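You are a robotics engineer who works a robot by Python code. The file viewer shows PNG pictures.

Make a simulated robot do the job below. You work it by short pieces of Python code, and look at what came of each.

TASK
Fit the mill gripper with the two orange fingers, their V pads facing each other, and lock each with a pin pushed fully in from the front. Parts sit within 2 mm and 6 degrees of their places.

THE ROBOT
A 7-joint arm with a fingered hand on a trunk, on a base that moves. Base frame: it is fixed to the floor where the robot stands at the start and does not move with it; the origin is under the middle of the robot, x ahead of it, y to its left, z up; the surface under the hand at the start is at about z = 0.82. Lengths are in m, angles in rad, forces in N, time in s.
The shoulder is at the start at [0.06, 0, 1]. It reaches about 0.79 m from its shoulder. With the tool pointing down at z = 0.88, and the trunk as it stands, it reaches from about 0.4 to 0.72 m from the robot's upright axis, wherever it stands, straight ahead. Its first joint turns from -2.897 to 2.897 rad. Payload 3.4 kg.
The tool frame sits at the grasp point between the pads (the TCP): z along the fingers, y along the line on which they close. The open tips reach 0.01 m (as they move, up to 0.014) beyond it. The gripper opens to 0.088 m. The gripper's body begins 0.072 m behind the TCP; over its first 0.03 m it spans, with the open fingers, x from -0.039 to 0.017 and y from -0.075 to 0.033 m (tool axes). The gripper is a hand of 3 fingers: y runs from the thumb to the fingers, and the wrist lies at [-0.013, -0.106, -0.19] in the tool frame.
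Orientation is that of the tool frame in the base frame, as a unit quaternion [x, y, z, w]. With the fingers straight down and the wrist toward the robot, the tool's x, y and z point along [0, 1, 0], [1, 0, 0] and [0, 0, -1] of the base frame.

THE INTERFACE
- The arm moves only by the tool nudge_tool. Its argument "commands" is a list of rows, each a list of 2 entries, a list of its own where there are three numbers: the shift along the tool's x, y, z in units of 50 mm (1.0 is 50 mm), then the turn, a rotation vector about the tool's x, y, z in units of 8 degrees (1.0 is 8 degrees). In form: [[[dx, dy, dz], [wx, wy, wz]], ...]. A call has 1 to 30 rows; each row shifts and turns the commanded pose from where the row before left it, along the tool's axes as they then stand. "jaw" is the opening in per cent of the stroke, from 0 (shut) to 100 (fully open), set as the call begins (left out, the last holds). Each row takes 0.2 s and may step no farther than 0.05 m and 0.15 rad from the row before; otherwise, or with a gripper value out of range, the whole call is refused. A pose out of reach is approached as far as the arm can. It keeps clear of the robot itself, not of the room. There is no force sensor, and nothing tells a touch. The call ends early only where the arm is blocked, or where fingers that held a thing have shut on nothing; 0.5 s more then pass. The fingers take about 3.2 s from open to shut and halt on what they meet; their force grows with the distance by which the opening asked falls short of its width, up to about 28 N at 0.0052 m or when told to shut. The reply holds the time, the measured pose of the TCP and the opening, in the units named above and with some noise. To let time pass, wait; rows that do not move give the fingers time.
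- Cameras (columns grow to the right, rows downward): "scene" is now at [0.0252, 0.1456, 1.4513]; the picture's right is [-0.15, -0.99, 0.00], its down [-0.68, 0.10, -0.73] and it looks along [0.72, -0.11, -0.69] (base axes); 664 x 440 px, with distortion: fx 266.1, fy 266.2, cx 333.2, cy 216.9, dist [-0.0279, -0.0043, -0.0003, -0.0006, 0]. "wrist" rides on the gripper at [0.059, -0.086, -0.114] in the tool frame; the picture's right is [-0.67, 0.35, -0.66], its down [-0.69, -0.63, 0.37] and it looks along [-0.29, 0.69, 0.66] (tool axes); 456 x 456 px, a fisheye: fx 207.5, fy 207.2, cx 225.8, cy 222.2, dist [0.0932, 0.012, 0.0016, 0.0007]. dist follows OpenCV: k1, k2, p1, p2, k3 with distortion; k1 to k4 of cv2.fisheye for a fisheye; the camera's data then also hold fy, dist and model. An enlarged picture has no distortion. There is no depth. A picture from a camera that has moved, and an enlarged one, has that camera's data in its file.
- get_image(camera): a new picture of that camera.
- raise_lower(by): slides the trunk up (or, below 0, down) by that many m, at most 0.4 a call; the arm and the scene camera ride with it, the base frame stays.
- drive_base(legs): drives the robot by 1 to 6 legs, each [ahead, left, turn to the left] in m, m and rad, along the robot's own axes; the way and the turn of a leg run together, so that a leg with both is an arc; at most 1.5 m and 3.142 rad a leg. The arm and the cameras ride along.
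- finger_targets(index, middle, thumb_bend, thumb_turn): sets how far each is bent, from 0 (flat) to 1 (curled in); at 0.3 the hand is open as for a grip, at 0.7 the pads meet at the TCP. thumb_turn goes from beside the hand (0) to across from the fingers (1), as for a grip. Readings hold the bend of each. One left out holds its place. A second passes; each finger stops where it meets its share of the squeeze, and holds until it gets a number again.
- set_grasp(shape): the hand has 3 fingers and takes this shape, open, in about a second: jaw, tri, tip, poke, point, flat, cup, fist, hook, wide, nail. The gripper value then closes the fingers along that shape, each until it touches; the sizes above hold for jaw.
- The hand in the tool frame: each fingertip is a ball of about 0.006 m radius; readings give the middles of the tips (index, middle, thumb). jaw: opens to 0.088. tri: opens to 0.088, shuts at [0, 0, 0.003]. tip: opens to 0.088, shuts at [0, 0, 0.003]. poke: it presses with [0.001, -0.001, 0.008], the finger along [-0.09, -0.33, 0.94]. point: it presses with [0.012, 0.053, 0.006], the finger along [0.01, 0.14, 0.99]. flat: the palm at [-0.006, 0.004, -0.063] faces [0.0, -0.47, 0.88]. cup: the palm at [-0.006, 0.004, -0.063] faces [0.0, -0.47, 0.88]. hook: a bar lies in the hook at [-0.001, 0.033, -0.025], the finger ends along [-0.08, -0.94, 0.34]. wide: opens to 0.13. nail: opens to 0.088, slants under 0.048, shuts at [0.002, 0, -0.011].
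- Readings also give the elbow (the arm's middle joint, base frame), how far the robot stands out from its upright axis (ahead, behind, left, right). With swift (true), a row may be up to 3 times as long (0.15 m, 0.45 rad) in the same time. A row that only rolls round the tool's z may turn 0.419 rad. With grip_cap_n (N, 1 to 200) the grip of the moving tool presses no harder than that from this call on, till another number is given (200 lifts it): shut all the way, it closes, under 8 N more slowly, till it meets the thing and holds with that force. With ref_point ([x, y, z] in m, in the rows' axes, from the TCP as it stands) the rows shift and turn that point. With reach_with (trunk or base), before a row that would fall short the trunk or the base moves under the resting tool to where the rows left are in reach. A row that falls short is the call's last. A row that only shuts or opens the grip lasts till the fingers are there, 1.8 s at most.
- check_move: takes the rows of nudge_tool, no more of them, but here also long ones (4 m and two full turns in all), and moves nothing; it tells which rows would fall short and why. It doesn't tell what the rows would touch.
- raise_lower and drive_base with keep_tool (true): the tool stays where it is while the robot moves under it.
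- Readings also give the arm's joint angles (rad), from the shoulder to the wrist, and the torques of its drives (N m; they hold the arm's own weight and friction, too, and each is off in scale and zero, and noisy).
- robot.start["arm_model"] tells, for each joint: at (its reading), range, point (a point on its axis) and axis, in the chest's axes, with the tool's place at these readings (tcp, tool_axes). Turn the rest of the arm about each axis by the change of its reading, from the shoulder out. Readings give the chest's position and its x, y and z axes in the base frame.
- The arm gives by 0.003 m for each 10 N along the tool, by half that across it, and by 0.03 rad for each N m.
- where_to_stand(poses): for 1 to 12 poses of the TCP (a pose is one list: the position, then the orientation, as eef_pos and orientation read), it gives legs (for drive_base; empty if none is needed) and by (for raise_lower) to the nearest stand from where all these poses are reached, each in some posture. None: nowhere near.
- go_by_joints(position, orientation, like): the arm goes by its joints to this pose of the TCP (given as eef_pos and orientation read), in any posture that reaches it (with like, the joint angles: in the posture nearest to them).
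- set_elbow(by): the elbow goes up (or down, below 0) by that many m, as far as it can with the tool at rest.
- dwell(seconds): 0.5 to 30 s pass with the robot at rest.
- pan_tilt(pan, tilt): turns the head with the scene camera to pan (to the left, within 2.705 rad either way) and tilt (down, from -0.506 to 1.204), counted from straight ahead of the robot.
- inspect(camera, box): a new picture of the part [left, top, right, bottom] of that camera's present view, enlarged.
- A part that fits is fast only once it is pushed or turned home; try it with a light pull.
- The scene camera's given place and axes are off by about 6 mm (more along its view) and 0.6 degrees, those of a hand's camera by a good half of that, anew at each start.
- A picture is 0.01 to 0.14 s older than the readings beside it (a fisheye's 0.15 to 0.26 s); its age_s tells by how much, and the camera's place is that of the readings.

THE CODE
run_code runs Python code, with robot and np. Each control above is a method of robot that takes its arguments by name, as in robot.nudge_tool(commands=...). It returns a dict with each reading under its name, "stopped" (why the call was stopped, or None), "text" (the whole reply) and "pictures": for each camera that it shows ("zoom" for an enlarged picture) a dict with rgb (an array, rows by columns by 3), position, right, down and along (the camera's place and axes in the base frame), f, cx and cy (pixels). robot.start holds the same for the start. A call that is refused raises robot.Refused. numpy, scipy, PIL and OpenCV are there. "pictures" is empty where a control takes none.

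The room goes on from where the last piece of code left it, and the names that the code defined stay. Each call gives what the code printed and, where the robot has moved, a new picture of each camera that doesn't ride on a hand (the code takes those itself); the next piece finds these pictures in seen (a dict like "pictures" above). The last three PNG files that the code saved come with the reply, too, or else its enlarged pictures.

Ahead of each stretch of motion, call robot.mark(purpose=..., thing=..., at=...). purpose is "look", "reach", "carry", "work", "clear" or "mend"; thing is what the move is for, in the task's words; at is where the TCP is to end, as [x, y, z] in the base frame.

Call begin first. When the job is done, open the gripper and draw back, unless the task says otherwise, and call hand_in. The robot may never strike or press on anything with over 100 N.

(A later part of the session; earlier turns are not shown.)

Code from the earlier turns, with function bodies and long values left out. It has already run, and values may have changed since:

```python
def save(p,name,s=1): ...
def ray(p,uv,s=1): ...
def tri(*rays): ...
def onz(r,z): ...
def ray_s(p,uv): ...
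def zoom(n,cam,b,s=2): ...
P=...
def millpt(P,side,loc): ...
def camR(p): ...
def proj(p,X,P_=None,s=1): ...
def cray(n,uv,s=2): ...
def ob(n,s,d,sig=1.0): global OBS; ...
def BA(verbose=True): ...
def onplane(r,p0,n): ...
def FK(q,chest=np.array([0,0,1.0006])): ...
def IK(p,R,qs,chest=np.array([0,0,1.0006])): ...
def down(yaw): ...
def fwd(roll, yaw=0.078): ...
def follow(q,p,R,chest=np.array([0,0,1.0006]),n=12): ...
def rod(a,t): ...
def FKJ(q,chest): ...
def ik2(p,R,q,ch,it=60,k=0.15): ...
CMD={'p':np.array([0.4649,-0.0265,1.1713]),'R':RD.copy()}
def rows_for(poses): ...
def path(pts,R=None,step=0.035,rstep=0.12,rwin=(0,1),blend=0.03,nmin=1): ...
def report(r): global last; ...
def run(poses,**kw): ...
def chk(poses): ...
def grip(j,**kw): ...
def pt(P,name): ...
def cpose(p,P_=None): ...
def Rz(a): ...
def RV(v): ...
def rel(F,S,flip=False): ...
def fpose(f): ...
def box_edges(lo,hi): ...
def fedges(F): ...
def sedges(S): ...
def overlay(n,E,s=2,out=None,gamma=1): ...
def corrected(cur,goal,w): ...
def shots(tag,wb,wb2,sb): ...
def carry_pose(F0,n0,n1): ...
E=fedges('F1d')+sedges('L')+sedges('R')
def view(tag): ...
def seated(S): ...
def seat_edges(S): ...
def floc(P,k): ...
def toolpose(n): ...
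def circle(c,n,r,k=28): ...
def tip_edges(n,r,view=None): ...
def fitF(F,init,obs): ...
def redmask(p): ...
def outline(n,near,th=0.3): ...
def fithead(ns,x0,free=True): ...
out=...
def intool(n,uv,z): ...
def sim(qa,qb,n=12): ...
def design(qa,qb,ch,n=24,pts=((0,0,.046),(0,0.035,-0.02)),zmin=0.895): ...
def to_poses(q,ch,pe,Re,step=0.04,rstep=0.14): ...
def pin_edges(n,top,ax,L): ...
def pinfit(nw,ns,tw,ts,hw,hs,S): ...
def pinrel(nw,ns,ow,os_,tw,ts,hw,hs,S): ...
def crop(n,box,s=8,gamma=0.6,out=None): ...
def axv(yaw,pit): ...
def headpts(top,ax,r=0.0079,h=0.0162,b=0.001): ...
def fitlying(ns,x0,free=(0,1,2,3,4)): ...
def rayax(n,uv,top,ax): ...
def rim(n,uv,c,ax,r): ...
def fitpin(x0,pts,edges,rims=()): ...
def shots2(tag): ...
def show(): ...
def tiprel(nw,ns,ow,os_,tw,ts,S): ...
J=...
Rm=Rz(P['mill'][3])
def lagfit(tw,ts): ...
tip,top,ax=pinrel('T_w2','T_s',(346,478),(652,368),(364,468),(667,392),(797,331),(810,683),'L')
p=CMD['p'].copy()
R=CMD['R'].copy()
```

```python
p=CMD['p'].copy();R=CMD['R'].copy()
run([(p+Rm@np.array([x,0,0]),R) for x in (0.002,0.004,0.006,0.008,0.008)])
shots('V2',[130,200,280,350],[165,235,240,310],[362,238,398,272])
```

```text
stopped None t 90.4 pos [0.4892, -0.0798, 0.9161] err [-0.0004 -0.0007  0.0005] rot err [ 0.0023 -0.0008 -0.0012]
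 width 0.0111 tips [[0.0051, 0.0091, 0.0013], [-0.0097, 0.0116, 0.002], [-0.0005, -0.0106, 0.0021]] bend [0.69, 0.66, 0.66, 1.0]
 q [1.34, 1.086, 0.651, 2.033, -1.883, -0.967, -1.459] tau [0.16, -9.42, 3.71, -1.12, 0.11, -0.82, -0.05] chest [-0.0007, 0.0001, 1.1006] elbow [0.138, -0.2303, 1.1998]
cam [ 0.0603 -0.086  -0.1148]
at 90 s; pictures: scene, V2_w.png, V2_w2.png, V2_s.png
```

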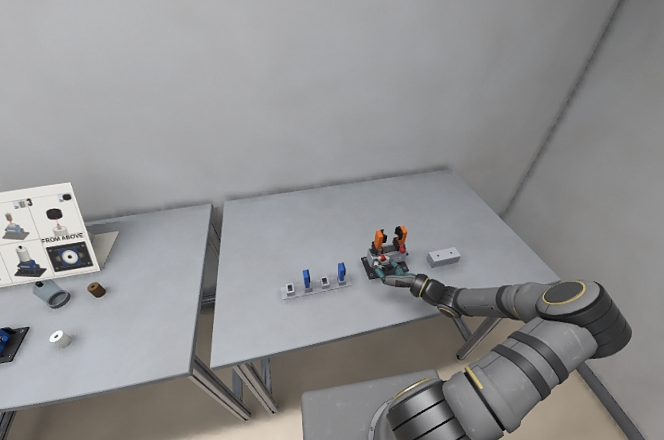

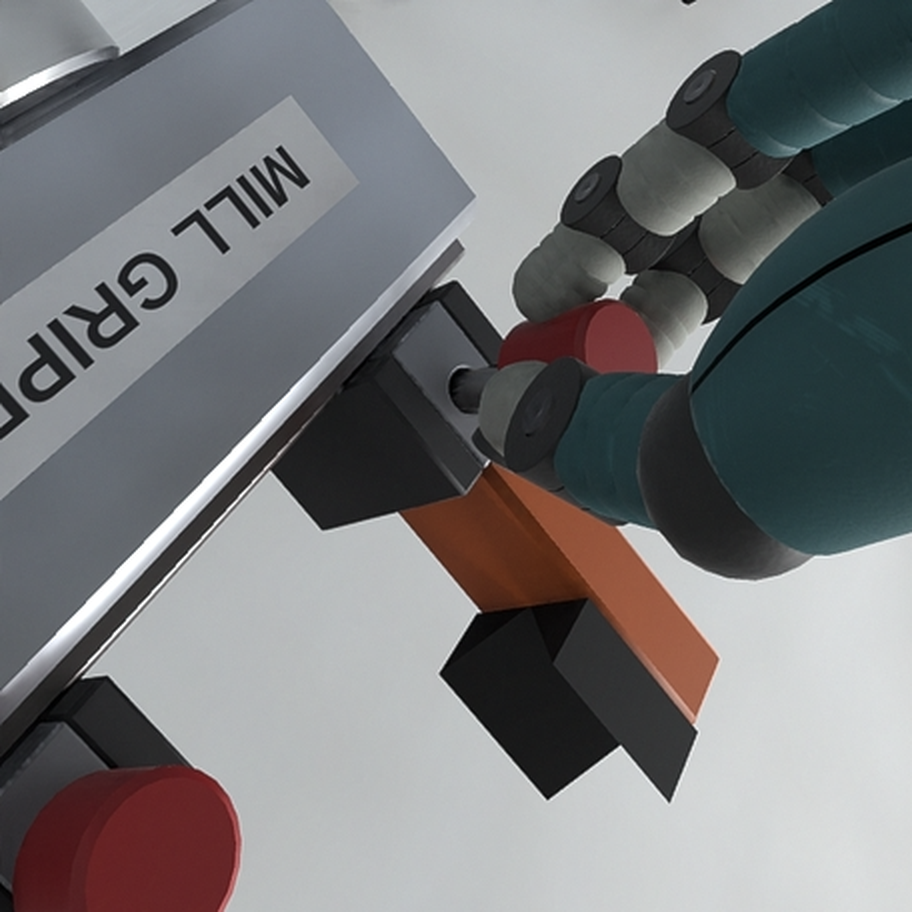

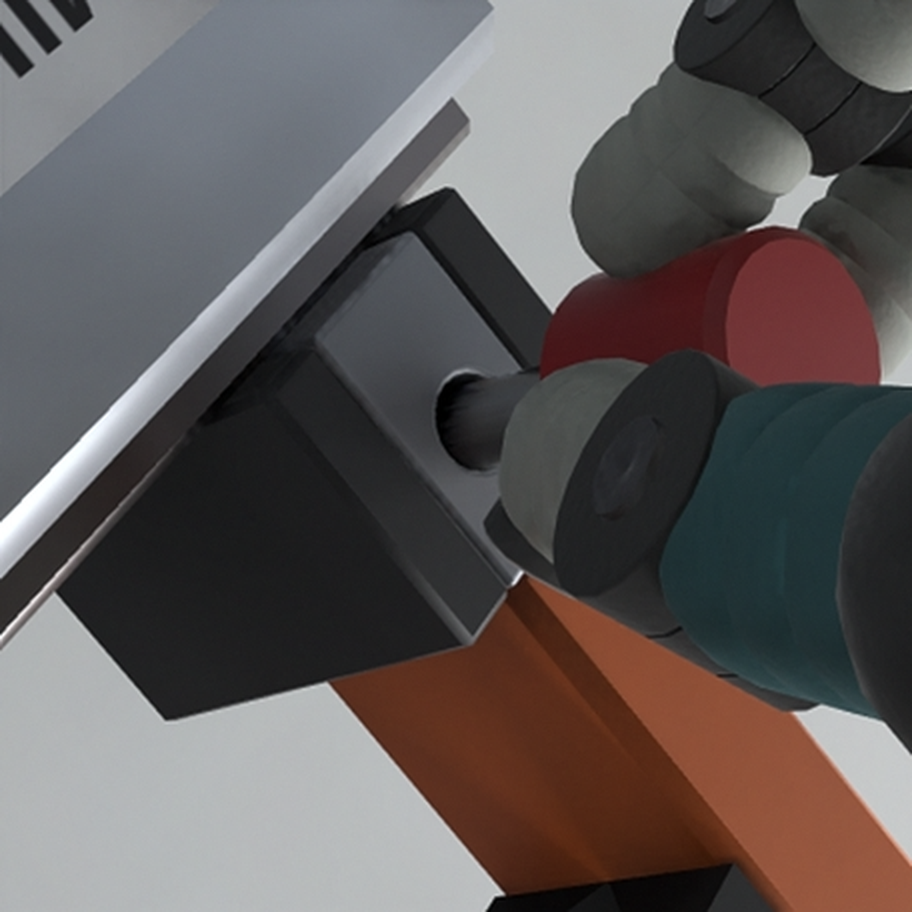

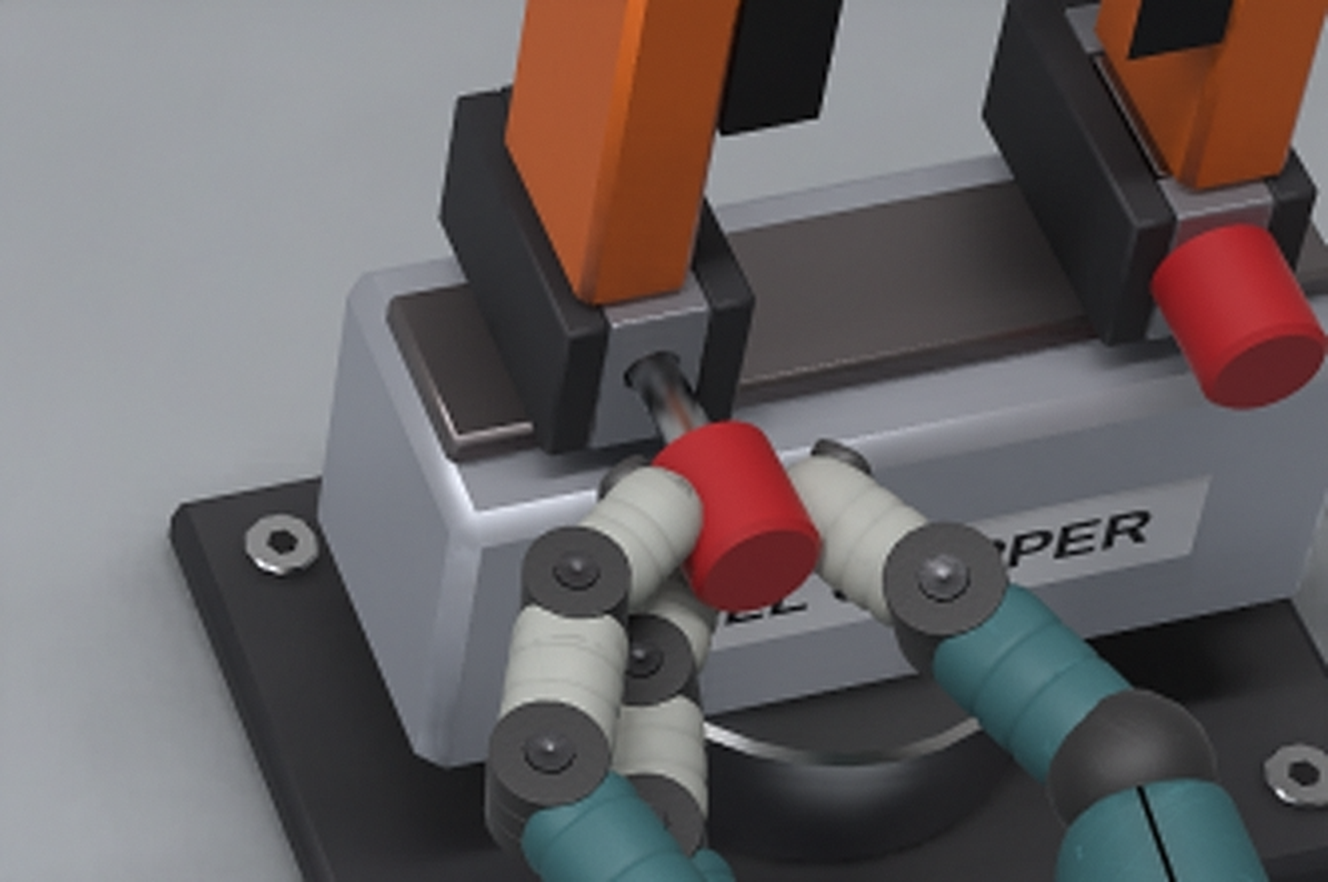

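```python
p=CMD['p'].copy();R=CMD['R'].copy()
run([(p+Rm@np.array([x,0,0]),R) for x in (0.003,0.006,0.009,0.012,0.014,0.0155,0.0155)])
shots('V3',[130,200,280,350],[165,235,240,310],[362,238,398,272])
```

```text
stopped None t 92.3 pos [0.5042, -0.0777, 0.9156] err [-0.0008  0.0001 -0.    ] rot err [ 0.0023 -0.0008 -0.0012]
 width 0.0099 tips [[0.0059, 0.0093, 0.0035], [-0.0096, 0.0122, 0.0021], [-0.0002, -0.0089, 0.002]] bend [0.69, 0.66, 0.67, 1.0]
 q [1.3, 1.105, 0.661, 1.986, -1.868, -0.951, -1.44] tau [-0.28, -11.14, 6.04, -2.41, 0.39, -1.66, -0.13] chest [-0.0007, 0.0, 1.1006] elbow [0.1454, -0.2284, 1.1943]
cam [ 0.0601 -0.0857 -0.1133]
at 92 s; pictures: scene, V3_w.png, V3_w2.png, V3_s.png
```

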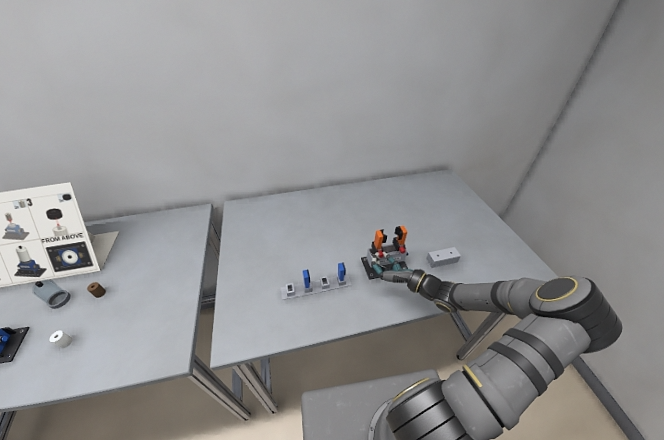

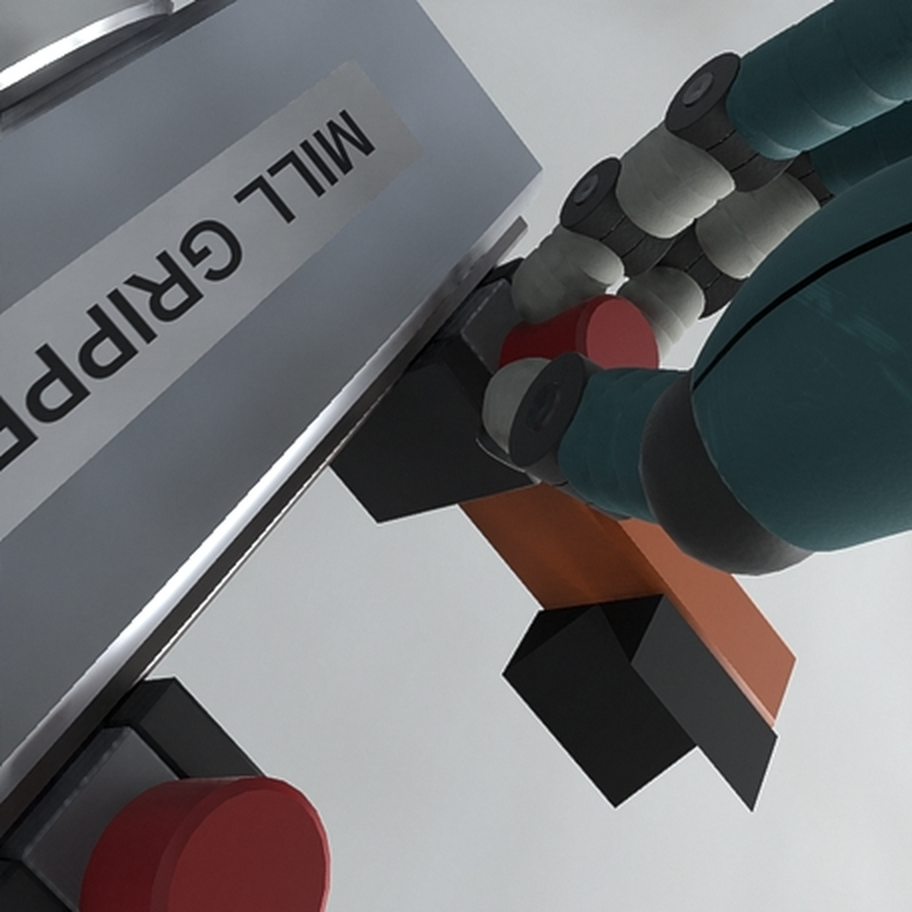

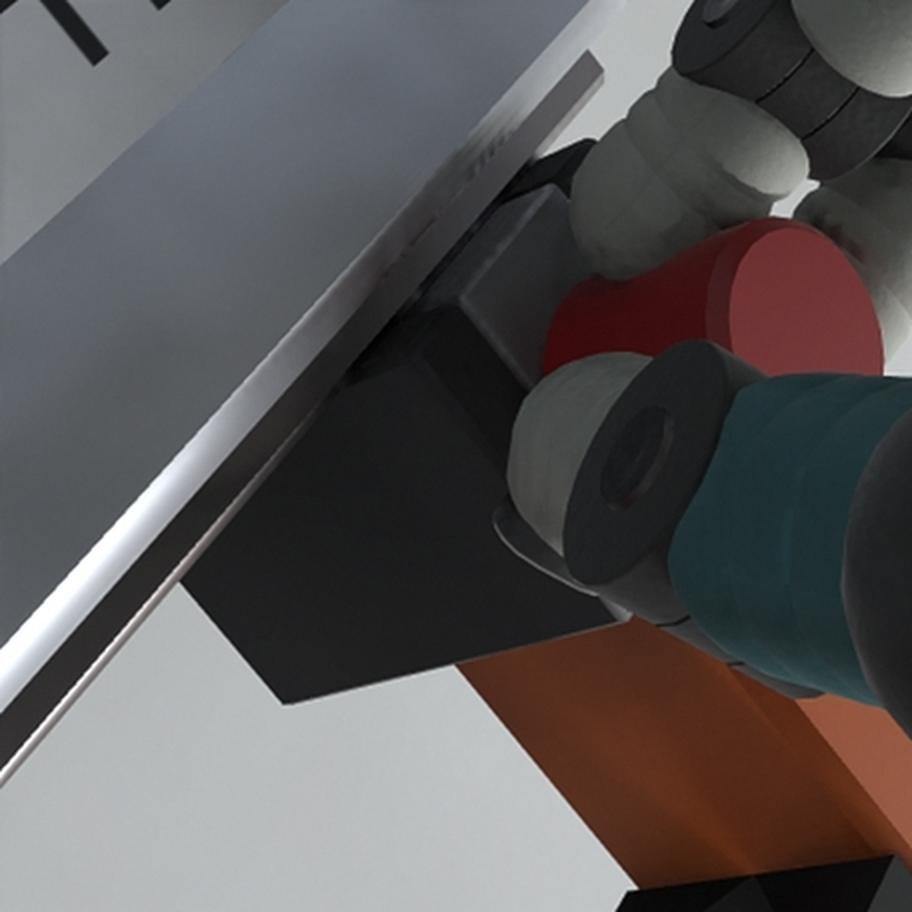

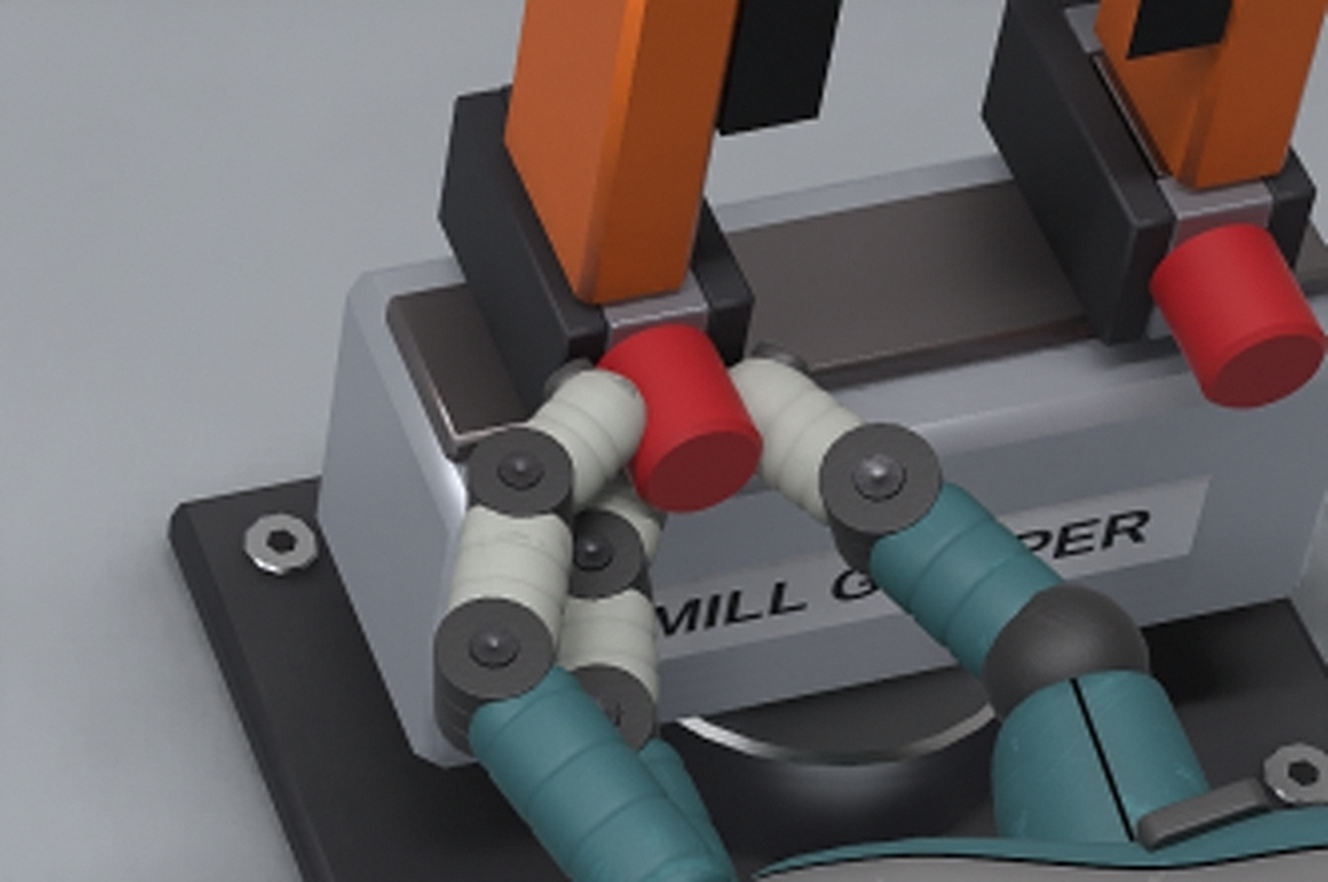

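```python
import inspect as _i
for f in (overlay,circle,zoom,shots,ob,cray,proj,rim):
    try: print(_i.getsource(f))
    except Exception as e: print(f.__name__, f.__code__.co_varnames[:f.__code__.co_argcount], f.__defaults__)
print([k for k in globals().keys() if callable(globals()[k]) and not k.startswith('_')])
print(robot.start['arm_model'])
print(last.keys())
```

```text
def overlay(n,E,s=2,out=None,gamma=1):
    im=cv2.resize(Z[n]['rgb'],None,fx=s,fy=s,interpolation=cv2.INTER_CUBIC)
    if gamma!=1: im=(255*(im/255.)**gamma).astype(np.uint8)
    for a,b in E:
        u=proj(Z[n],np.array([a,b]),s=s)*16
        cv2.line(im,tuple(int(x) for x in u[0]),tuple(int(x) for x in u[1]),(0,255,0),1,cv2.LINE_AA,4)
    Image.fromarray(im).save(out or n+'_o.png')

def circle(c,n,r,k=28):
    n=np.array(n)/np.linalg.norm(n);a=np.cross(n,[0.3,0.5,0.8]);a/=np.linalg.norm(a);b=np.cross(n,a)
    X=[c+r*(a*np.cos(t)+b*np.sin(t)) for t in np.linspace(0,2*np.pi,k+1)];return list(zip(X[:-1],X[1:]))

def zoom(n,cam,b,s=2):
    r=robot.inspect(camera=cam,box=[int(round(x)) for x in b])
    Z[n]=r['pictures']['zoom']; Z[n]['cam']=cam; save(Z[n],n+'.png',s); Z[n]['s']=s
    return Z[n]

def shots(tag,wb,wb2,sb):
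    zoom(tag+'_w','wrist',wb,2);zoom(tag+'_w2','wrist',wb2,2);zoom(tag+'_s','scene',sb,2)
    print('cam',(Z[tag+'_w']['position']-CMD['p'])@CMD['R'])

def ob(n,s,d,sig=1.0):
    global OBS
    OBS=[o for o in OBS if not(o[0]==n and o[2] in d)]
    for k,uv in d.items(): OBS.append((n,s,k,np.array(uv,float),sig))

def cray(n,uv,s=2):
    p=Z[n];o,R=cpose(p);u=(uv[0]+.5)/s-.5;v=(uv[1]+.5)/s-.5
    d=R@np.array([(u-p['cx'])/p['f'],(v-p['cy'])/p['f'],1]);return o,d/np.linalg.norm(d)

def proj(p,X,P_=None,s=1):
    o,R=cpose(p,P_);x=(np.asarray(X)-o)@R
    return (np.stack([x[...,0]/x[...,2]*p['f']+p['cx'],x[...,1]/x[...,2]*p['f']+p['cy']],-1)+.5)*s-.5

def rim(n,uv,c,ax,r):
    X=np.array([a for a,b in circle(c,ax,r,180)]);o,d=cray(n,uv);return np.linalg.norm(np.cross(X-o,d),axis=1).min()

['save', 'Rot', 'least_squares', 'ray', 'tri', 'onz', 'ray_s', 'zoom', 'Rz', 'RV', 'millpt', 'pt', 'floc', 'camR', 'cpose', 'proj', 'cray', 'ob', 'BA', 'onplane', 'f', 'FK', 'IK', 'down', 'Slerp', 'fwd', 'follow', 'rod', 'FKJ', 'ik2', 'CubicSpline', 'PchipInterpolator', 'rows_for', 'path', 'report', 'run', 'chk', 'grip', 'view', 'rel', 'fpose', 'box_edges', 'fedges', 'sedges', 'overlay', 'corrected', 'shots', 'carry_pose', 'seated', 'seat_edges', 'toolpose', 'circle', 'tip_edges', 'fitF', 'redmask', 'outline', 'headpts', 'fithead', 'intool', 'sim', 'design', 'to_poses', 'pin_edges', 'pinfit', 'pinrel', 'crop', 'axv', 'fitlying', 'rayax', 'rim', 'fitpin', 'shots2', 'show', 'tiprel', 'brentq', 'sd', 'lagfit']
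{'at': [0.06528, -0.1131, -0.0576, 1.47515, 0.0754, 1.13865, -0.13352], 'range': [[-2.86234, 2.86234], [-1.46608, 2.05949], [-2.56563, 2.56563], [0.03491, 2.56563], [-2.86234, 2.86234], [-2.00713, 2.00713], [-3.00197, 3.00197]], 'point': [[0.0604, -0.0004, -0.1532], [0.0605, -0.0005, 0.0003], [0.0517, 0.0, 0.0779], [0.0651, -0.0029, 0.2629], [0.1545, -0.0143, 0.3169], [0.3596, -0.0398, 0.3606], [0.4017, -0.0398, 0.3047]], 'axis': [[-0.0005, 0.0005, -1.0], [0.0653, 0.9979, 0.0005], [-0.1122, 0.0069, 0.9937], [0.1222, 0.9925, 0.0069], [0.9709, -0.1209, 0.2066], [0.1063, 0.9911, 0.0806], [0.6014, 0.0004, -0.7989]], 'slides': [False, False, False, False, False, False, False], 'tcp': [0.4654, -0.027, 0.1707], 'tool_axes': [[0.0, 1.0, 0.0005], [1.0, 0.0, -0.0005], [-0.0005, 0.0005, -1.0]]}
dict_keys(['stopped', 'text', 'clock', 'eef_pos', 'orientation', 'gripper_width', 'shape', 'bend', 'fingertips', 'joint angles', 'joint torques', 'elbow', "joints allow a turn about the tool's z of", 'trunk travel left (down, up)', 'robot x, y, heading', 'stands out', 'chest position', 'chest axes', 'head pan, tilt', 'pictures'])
at 92 s; pictures: none, as the robot has not moved
```

```python
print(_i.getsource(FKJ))
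q=np.array(last['joint angles'])
out=FKJ(q)
J=out[-1]
dt=np.array([-0.28,-11.14,6.04,-2.41,0.39,-1.66,-0.13])-np.array([0.14,-9.7,3.8,-1.13,0.12,-0.8,-0.04])
F=np.linalg.lstsq(J[:3].T,dt,rcond=None);print(F[0],J[:3].T@F[0]-dt)
ax=Rm[:,0]
E=[]
for s_ in 'LR':
    h=pt(P,s_+'.h');E+=circle(h,ax,0.008)+circle(h-ax*0.0162,ax,0.007)
zoom('V3_s2','scene',[374,236,412,268],2)
overlay('V3_s2',E)
zoom('V3_wr','wrist',[120,305,200,385],2)
overlay('V3_wr',E)
overlay('V3_w2',E)
```

```text
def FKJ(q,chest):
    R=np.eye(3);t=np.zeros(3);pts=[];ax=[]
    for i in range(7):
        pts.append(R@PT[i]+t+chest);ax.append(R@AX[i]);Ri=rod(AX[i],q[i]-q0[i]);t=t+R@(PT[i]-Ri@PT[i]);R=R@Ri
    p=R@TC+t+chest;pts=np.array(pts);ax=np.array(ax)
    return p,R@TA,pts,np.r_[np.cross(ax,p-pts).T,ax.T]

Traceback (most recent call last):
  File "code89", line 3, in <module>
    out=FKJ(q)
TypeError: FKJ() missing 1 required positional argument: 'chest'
at 92 s; pictures: none, as the robot has not moved
```

```python
out=FKJ(q,np.array(last['chest position']))
J=out[-1]
dt=np.array([-0.28,-11.14,6.04,-2.41,0.39,-1.66,-0.13])-np.array([0.14,-9.7,3.8,-1.13,0.12,-0.8,-0.04])
F=np.linalg.lstsq(J[:3].T,dt,rcond=None);print(F[0],J[:3].T@F[0]-dt)
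ax=Rm[:,0]
E=[]
for s_ in 'LR':
    h=pt(P,s_+'.h');E+=circle(h,ax,0.008)+circle(h-ax*0.0162,ax,0.007)
zoom('V3_s2','scene',[374,236,412,268],2)
overlay('V3_s2',E)
zoom('V3_wr','wrist',[120,305,200,385],2)
overlay('V3_wr',E)
overlay('V3_w2',E)
overlay('V3_s2',E)
```

```text
[ 3.6802 -0.1849  4.6875] [ 0.2133  0.3133  0.141   0.1005  0.2689 -0.023  -0.0842]
at 92 s; pictures: V3_wr_o.png, V3_w2_o.png, V3_s2_o.png
```

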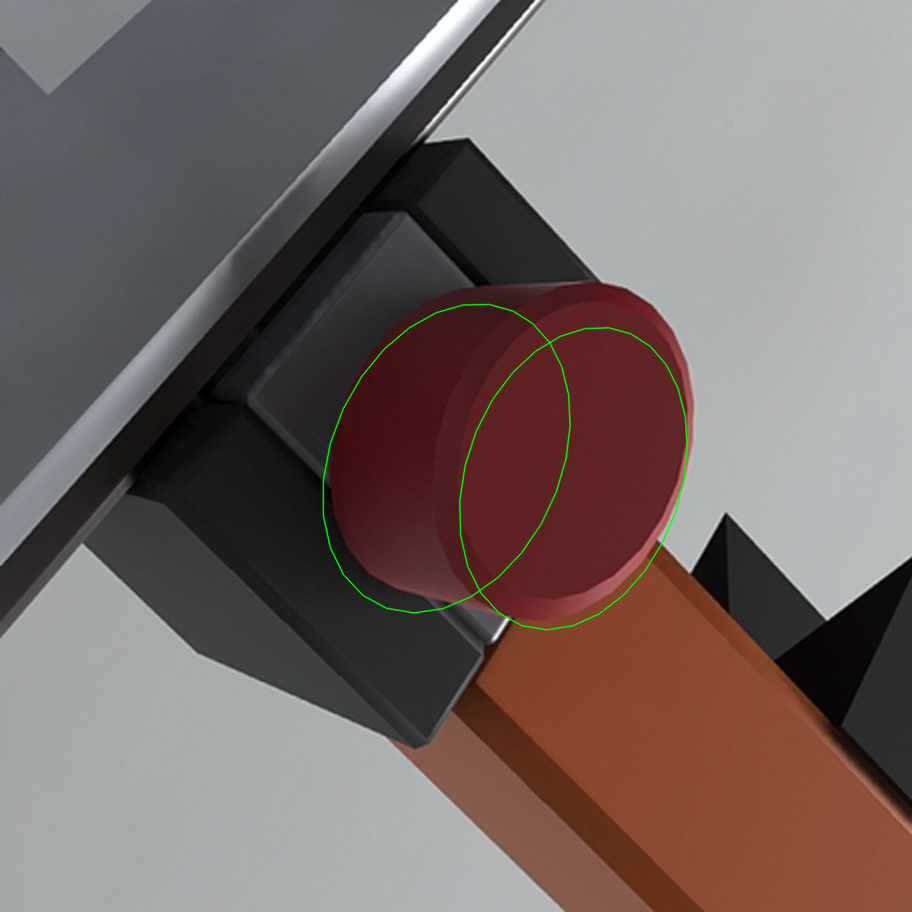

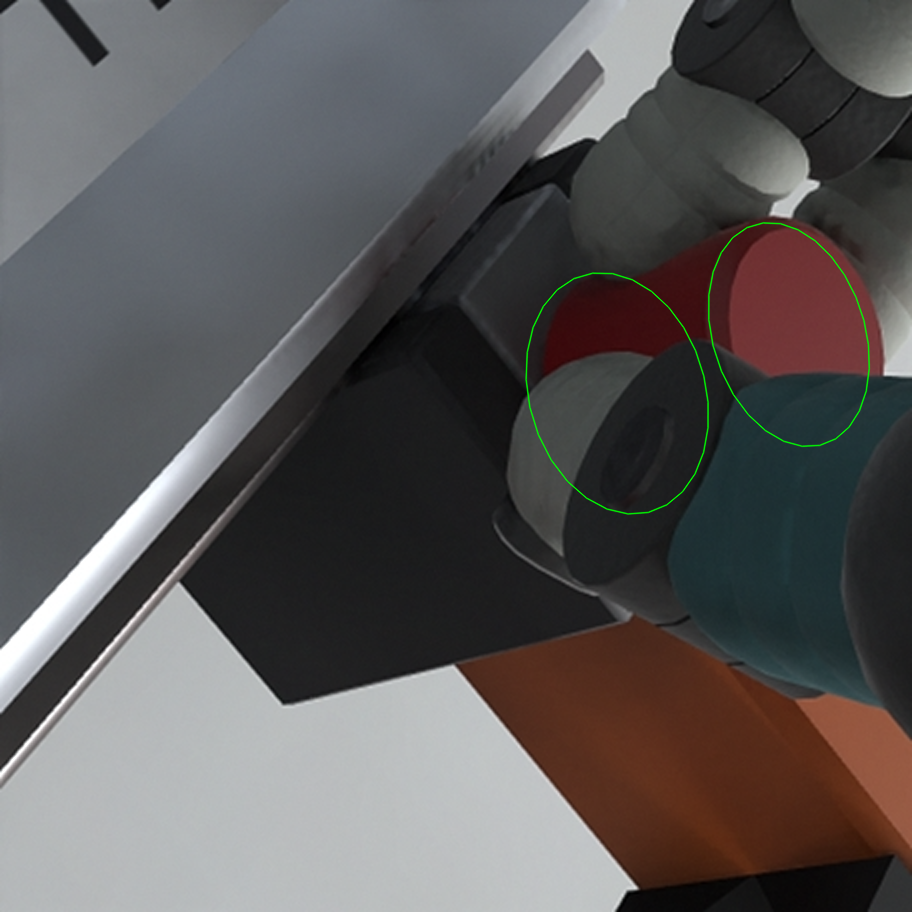

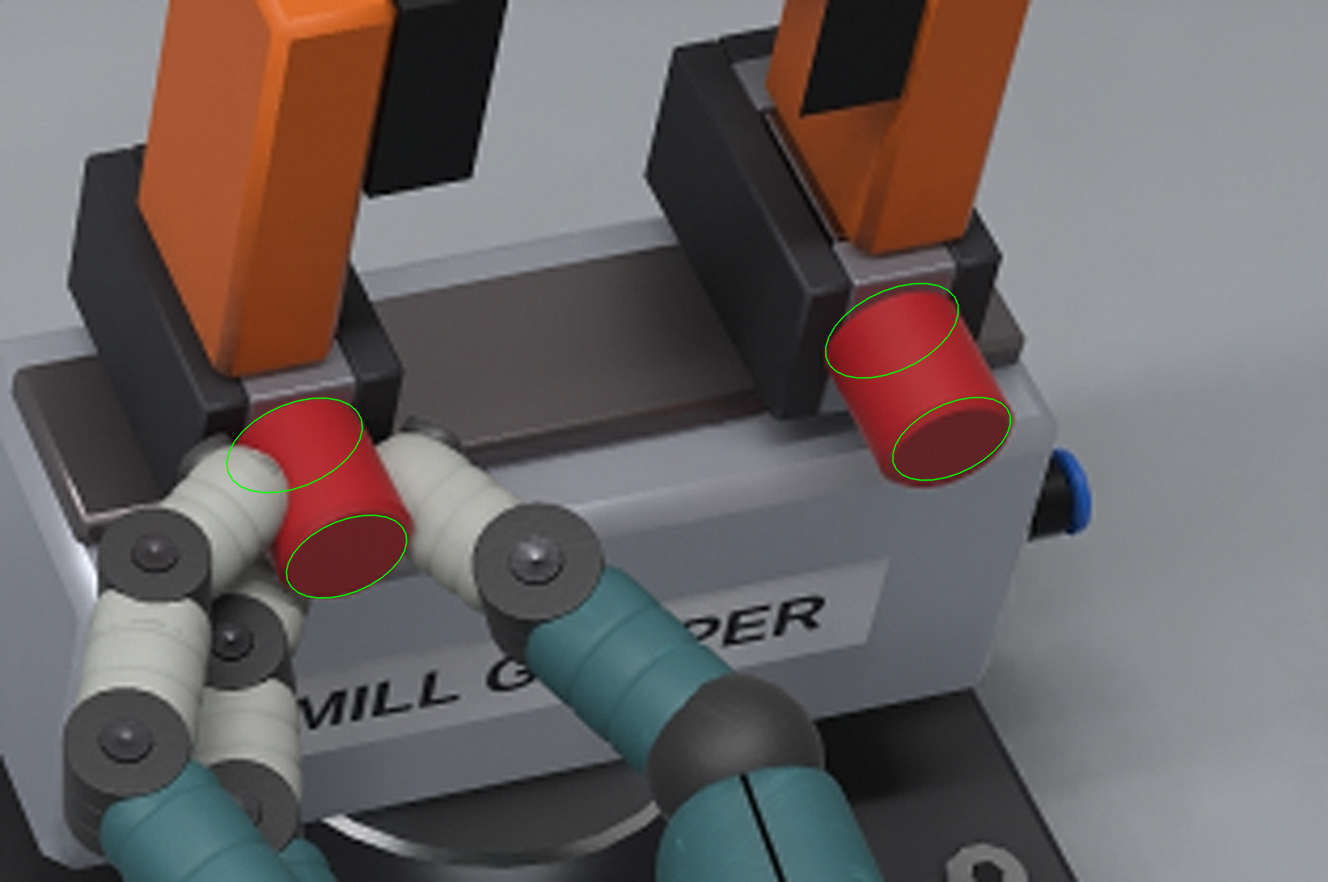

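```python
p=CMD['p'].copy();R=CMD['R'].copy()
run([(p+Rm@np.array([x,0,z]),R) for x,z in ((0.001,-0.0002),(0.002,-0.0004),(0.0027,-0.0005),(0.0027,-0.0005),(0.0027,-0.0005))])
shots('V4',[130,200,280,350],[165,235,240,310],[374,236,412,268])
J=FKJ(np.array(last['joint angles']),np.array(last['chest position']))[-1]
dt=np.array(last['joint torques'])-np.array([0.14,-9.7,3.8,-1.13,0.12,-0.8,-0.04])
F=np.linalg.lstsq(J[:3].T,dt,rcond=None);print(F[0],J[:3].T@F[0]-dt)
overlay('V4_w2',E);overlay('V4_s',E)
```

```text
stopped None t 93.8 pos [0.5051, -0.0781, 0.915] err [-0.0026 -0.0005 -0.0001] rot err [ 0.0024 -0.0033  0.0018]
 width 0.0107 tips [[0.0057, 0.0083, 0.0027], [-0.01, 0.0114, 0.0019], [-0.0002, -0.0089, 0.002]] bend [0.69, 0.66, 0.66, 1.0]
 q [1.297, 1.108, 0.661, 1.981, -1.868, -0.951, -1.438] tau [-0.75, -10.91, 6.58, -2.72, 0.73, -1.31, -0.17] chest [-0.0011, 0.0, 1.1006] elbow [0.1476, -0.2299, 1.1926]
cam [ 0.0591 -0.0859 -0.116 ]
[7.1635 0.5112 3.5608] [ 0.1     0.2436  0.0441  0.0011  0.1403 -0.1272 -0.0318]
at 94 s; pictures: scene, V4_s.png, V4_w2_o.png, V4_s_o.png
```

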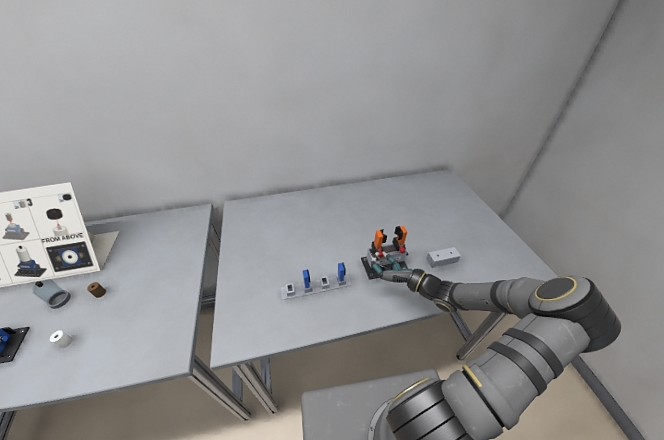

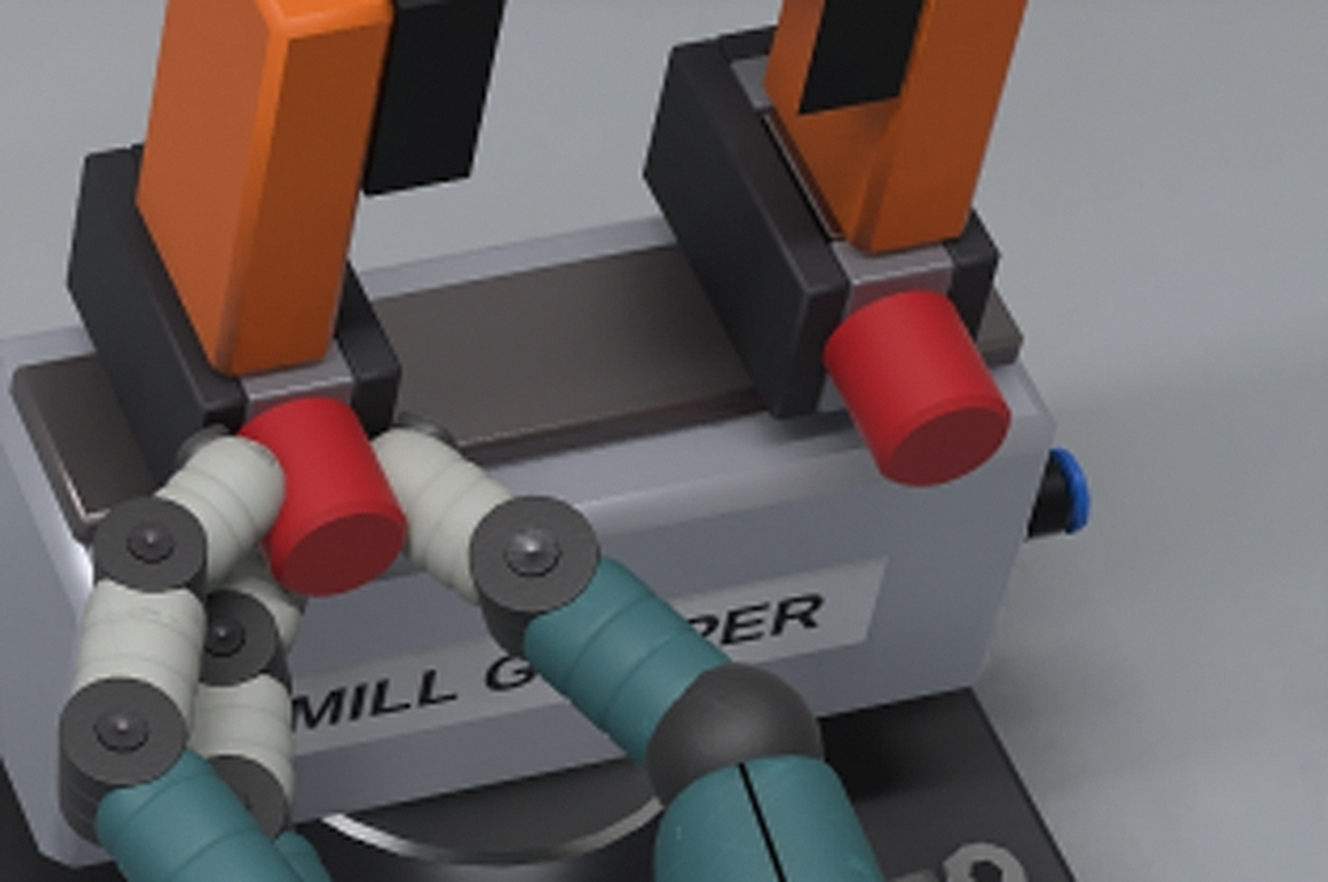

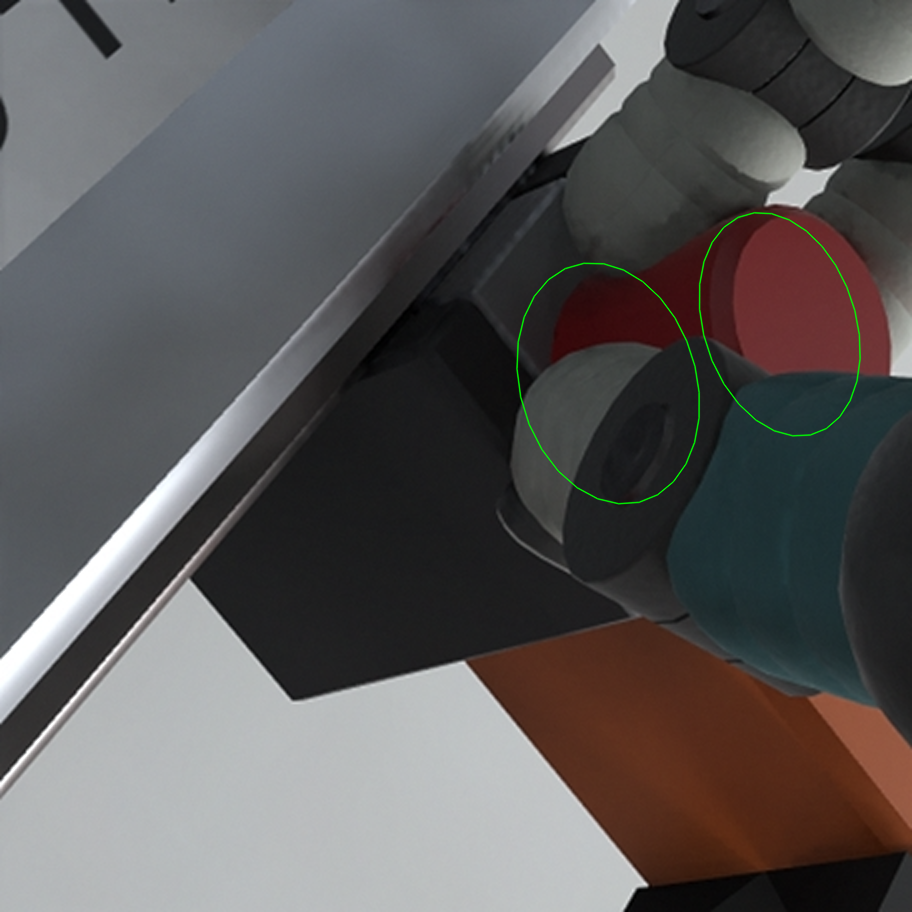

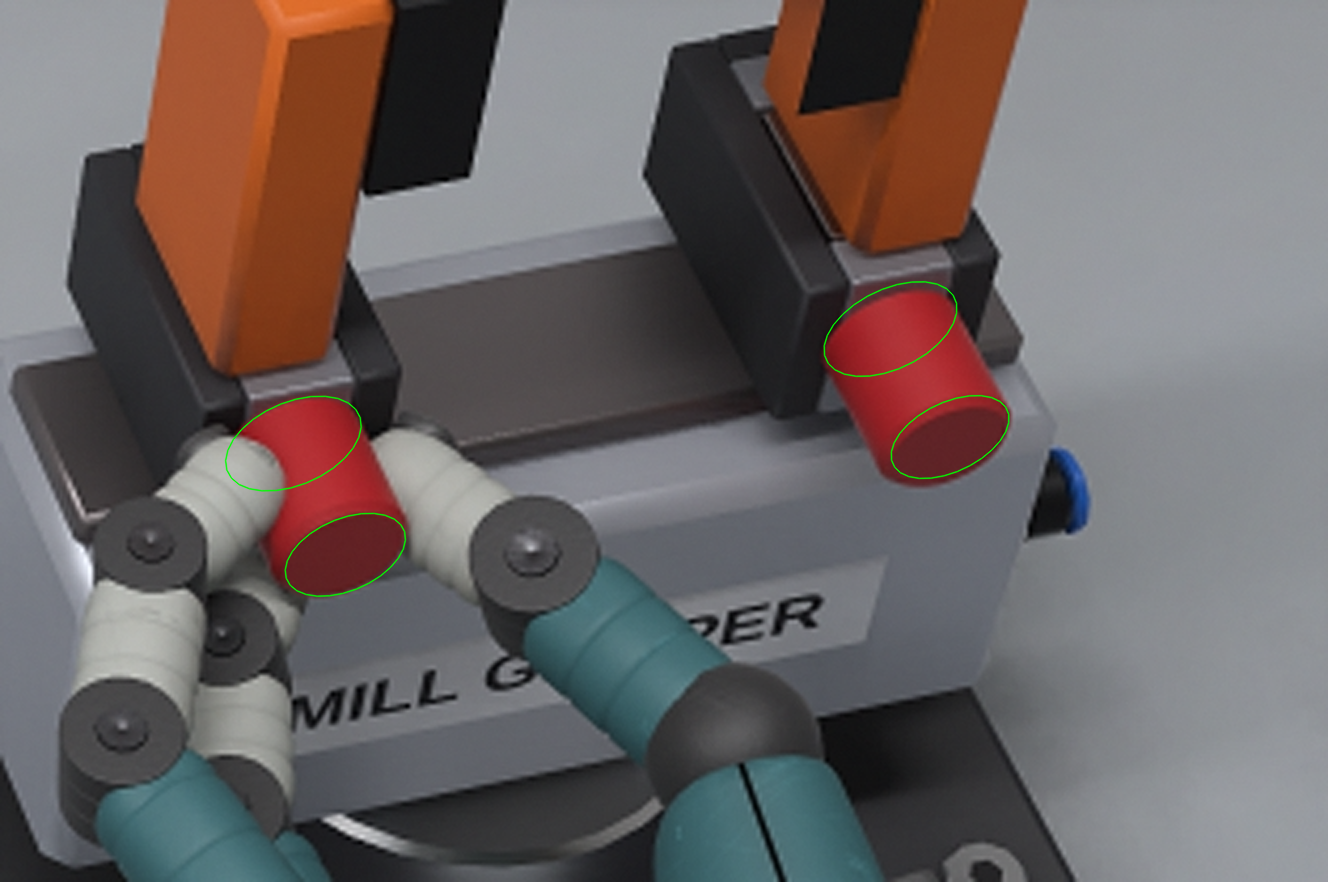

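```python
p=CMD['p'].copy();R=CMD['R'].copy()
robot.mark(purpose='clear',thing='pin in the left finger of the mill gripper',at=(p-Rm[:,0]*0.03).tolist())
run([(p+Rm@np.array([x,0,0]),R) for x in (-0.0005,-0.001,-0.0015,-0.002,-0.004,-0.010,-0.018,-0.026,-0.030,-0.030)],jaw=30)
shots('W1',[110,220,260,370],[150,240,225,315],[374,236,412,268])
zoom('W1_wr','wrist',[95,295,175,375],2)
overlay('W1_s',E)
```

```text
stopped None t 96.9 pos [0.4768, -0.0807, 0.915] err [-0.001  -0.0006 -0.0001] rot err [ 0.0025 -0.0021 -0.0012]
 width 0.0275 tips [[0.0047, 0.0189, 0.0028], [-0.0103, 0.0189, 0.0041], [0.0007, -0.0201, 0.0017]] bend [0.58, 0.58, 0.57, 1.0]
 q [1.358, 1.068, 0.632, 2.066, -1.887, -0.986, -1.478] tau [0.2, -10.07, 3.55, -1.03, 0.0, -0.7, 0.03] chest [-0.0008, 0.0001, 1.1006] elbow [0.1309, -0.2304, 1.2021]
cam [ 0.0594 -0.0865 -0.1153]
at 97 s; pictures: scene, W1_s.png, W1_wr.png, W1_s_o.png
```

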